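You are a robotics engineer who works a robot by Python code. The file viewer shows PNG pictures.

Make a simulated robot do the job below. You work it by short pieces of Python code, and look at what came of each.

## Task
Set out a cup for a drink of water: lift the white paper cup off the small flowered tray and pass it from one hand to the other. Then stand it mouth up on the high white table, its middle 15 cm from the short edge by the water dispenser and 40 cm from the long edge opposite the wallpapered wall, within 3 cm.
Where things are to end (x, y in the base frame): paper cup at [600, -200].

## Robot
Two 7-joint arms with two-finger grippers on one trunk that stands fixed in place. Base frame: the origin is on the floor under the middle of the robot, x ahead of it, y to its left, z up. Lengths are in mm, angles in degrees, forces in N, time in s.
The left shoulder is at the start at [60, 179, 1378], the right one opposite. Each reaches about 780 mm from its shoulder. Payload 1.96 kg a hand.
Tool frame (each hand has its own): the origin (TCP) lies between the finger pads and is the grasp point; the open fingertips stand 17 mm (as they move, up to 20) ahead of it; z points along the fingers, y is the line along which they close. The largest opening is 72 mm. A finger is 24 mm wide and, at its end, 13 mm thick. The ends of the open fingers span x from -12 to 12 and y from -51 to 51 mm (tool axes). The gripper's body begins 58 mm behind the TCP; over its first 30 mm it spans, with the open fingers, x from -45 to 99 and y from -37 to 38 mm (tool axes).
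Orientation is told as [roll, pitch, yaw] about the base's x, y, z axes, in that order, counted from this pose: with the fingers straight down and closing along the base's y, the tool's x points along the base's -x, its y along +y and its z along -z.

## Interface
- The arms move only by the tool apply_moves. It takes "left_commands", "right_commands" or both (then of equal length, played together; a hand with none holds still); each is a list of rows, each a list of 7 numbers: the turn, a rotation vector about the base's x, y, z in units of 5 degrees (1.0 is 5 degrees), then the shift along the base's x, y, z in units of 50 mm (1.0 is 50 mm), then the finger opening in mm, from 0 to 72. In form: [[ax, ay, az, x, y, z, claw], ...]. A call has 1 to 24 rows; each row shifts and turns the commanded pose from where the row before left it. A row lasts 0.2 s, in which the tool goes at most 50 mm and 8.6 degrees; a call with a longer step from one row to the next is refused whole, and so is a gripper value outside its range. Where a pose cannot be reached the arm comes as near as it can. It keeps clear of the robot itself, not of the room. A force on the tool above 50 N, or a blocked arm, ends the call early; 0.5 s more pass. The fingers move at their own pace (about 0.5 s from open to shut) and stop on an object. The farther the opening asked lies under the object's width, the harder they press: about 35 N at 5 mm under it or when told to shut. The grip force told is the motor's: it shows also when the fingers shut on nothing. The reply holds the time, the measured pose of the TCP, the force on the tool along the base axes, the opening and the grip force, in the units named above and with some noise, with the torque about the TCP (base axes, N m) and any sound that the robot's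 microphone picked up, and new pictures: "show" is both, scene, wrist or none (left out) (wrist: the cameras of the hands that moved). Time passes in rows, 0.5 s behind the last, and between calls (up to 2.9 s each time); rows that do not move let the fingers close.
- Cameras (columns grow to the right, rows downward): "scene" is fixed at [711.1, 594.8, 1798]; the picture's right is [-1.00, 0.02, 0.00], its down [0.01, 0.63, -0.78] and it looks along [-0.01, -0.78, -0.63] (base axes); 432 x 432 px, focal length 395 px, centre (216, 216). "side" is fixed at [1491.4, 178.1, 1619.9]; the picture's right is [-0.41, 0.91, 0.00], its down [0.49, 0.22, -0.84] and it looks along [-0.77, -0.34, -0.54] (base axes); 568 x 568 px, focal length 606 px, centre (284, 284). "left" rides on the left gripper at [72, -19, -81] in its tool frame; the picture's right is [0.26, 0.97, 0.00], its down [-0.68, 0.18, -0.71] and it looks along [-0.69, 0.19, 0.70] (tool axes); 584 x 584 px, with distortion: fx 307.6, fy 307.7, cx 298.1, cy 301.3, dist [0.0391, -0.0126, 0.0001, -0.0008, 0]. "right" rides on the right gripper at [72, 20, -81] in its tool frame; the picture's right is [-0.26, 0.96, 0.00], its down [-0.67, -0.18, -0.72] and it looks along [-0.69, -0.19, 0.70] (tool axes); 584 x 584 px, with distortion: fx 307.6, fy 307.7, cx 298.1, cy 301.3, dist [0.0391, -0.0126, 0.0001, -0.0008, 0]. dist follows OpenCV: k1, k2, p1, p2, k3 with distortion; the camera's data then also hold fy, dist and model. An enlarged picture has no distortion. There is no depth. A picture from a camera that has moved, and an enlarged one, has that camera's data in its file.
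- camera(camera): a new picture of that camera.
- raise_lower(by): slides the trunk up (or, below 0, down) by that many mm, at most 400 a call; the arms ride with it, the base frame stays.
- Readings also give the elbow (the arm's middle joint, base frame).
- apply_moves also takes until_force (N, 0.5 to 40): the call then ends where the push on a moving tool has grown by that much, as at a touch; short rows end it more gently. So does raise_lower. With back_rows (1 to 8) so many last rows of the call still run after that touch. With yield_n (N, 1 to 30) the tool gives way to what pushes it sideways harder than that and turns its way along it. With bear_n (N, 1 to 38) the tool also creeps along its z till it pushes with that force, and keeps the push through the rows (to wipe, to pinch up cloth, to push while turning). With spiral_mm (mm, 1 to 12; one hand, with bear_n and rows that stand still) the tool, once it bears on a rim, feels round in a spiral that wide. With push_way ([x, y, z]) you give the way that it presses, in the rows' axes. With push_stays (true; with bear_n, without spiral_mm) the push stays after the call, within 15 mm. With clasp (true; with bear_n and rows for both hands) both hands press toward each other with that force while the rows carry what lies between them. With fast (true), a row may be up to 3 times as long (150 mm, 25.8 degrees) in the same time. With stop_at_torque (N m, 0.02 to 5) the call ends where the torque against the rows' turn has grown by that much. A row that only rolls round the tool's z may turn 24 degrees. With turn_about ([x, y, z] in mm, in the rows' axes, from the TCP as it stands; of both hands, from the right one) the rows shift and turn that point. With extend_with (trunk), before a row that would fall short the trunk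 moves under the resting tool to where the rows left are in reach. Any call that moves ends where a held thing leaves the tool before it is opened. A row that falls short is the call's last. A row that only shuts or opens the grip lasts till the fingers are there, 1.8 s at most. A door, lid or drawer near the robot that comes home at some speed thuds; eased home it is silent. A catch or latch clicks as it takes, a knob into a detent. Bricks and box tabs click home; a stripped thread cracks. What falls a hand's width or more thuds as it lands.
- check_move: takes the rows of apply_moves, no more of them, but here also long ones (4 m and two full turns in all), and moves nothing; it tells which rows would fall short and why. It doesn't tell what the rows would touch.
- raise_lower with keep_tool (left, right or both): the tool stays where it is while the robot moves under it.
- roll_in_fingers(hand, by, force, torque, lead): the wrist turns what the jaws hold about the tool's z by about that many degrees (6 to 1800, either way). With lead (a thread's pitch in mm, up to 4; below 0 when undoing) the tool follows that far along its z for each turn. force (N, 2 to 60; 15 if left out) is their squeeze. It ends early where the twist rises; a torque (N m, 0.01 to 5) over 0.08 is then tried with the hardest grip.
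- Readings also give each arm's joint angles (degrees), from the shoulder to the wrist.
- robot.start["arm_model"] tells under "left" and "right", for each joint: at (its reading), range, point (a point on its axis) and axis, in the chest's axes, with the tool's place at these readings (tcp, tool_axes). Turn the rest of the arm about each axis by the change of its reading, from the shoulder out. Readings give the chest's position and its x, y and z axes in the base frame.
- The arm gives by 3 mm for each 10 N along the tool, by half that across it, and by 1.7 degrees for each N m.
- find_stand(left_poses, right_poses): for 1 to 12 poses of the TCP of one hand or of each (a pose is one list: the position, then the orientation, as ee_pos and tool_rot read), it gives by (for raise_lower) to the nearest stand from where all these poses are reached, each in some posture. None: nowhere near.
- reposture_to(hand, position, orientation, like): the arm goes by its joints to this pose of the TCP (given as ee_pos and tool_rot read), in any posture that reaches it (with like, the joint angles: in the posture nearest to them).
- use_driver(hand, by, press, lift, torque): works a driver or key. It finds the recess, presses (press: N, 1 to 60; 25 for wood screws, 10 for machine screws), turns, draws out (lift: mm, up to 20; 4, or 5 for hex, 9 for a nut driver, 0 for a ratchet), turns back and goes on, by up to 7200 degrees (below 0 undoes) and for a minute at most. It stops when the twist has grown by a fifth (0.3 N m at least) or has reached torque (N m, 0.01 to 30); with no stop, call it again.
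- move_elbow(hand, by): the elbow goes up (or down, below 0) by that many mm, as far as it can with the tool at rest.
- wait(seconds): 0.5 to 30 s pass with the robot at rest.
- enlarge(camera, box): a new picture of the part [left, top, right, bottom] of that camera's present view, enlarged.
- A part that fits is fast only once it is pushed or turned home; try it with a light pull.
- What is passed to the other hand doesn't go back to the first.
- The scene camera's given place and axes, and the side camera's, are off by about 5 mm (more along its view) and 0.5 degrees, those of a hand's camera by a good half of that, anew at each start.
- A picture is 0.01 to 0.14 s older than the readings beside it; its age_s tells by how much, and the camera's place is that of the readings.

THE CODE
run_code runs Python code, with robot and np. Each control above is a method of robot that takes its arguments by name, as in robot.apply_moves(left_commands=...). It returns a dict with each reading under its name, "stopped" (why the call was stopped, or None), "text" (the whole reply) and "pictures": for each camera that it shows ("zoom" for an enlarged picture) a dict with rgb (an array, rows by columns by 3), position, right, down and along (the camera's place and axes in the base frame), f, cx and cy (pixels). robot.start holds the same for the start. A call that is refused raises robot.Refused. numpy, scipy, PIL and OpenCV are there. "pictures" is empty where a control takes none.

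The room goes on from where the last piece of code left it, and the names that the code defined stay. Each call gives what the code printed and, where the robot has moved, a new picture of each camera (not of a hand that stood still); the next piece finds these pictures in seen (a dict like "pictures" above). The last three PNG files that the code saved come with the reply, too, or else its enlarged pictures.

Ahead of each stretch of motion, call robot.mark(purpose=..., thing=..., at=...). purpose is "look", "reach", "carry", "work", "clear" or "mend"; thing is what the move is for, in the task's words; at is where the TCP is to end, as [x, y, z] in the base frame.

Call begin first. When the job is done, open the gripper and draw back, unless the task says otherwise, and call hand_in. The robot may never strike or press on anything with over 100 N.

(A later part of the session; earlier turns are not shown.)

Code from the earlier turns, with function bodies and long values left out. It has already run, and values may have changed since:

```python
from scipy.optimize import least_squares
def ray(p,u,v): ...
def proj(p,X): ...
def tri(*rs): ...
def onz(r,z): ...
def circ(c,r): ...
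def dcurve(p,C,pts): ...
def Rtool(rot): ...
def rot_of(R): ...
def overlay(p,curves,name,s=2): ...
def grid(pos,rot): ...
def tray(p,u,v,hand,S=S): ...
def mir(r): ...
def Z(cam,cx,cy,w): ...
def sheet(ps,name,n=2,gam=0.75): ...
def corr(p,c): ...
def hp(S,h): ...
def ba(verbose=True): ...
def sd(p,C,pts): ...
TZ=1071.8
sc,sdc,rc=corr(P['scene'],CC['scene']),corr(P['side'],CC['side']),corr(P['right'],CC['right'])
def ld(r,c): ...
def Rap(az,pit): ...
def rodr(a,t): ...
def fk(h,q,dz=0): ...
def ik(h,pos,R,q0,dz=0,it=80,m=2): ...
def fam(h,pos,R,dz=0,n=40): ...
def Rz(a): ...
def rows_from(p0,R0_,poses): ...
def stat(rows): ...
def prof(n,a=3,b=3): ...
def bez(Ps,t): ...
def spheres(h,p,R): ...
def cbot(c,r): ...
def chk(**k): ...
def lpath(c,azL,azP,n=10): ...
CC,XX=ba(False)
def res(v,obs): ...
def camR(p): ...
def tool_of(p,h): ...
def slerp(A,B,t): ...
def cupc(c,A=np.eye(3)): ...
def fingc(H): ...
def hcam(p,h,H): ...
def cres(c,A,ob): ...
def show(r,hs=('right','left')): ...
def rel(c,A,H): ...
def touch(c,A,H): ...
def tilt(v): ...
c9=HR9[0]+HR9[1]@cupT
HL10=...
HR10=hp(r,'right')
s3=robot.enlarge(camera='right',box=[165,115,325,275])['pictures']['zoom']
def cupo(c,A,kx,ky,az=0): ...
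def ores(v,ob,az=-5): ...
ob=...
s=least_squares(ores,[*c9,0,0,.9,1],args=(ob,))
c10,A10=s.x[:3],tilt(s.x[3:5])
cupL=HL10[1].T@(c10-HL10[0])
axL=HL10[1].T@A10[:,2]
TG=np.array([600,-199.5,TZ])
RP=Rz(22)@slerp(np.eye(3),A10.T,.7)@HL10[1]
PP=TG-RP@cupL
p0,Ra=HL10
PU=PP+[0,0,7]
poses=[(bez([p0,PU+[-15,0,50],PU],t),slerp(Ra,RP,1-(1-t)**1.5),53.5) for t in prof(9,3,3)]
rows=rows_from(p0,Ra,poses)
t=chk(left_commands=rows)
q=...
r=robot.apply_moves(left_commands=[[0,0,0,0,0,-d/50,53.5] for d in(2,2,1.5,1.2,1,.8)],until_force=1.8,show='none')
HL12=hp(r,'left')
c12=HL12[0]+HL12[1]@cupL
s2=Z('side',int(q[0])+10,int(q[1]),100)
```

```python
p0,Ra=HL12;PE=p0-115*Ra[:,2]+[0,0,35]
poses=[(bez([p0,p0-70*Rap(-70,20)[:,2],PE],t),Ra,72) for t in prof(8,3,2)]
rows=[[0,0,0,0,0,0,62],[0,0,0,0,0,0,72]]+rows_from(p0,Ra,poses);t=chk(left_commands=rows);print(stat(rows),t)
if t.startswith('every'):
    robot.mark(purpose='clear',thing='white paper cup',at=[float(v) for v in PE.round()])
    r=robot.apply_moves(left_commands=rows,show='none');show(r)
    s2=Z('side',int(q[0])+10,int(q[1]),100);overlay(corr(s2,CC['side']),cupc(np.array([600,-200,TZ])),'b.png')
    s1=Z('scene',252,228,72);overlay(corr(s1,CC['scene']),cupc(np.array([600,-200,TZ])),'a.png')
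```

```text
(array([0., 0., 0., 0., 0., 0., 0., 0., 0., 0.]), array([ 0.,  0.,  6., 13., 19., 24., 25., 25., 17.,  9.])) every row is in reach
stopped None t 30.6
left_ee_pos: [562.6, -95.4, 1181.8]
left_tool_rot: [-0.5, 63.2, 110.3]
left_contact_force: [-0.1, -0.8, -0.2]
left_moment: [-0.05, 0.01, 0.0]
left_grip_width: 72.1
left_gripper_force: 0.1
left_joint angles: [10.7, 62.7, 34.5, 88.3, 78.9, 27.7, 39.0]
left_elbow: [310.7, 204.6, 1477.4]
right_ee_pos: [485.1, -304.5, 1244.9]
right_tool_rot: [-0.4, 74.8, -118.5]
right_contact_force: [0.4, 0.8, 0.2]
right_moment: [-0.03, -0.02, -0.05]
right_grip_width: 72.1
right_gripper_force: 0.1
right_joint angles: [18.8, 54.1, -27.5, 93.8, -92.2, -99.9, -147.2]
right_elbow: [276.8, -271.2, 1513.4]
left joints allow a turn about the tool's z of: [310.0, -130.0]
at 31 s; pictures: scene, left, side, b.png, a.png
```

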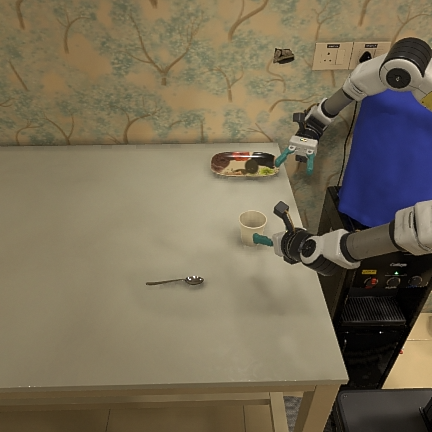

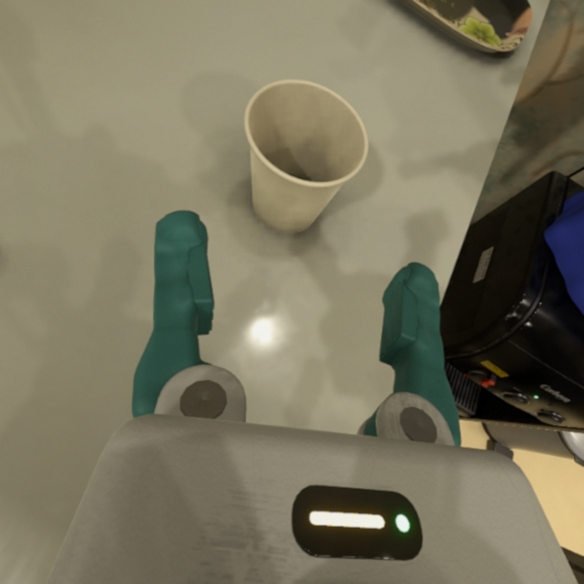

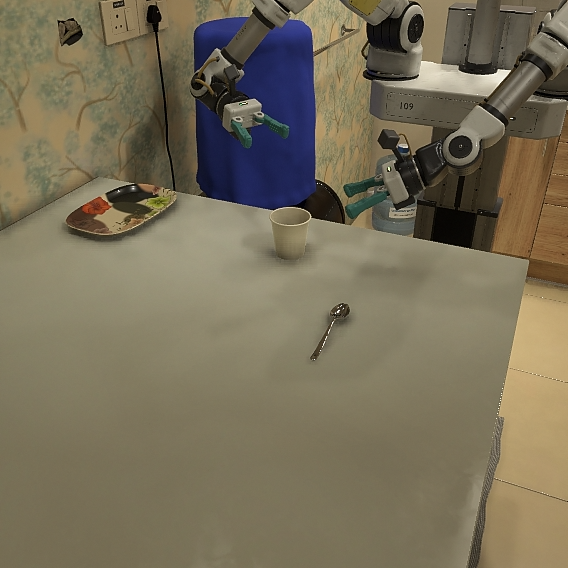

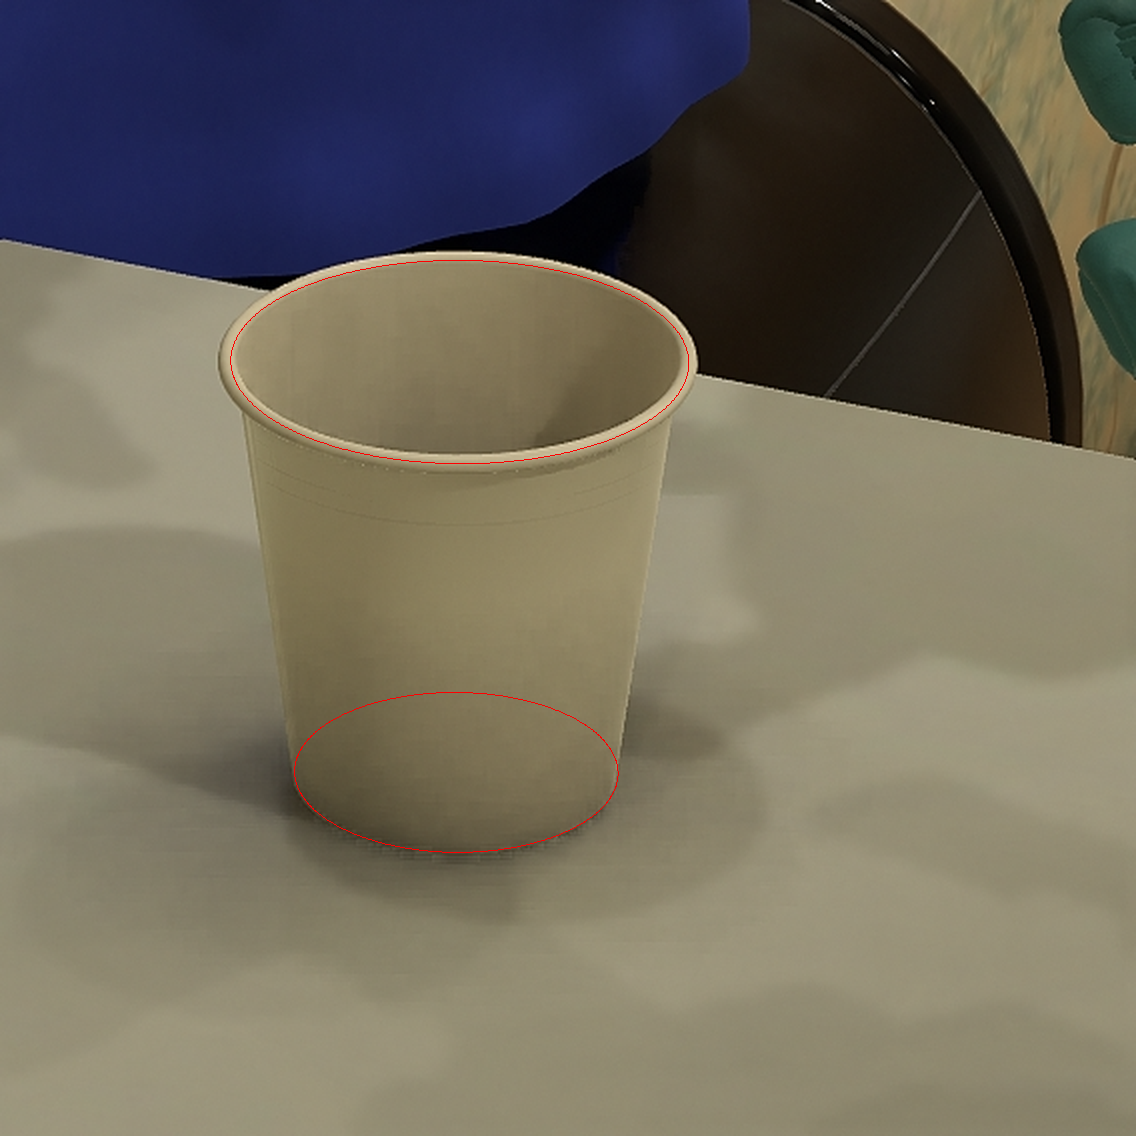

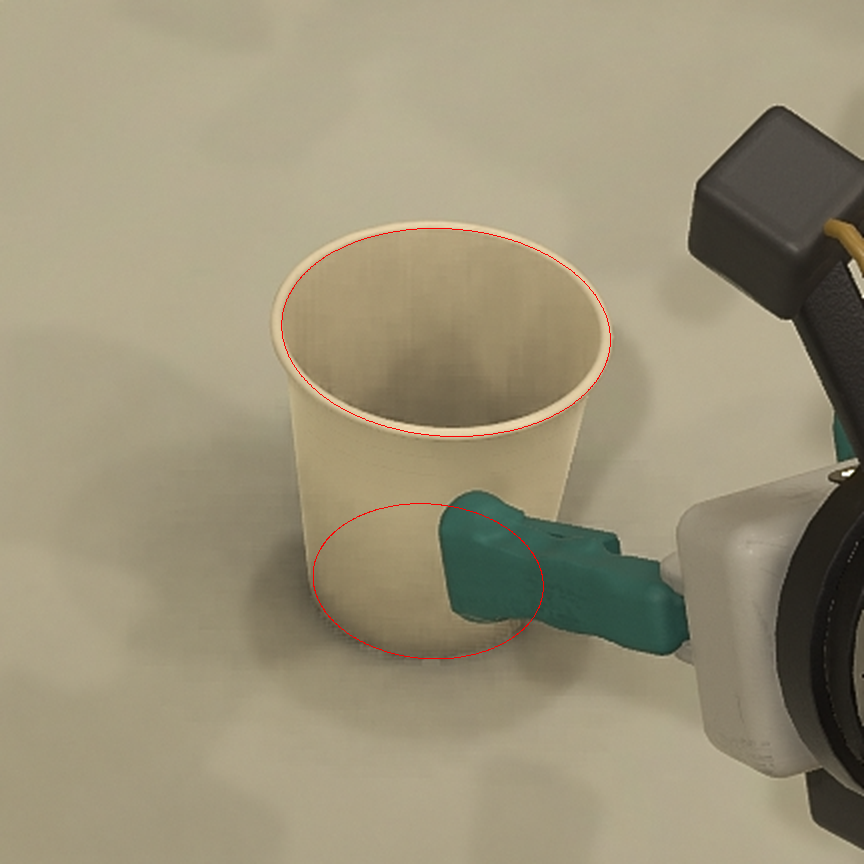

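Request:
hand_in()

```text
Handed in.
```

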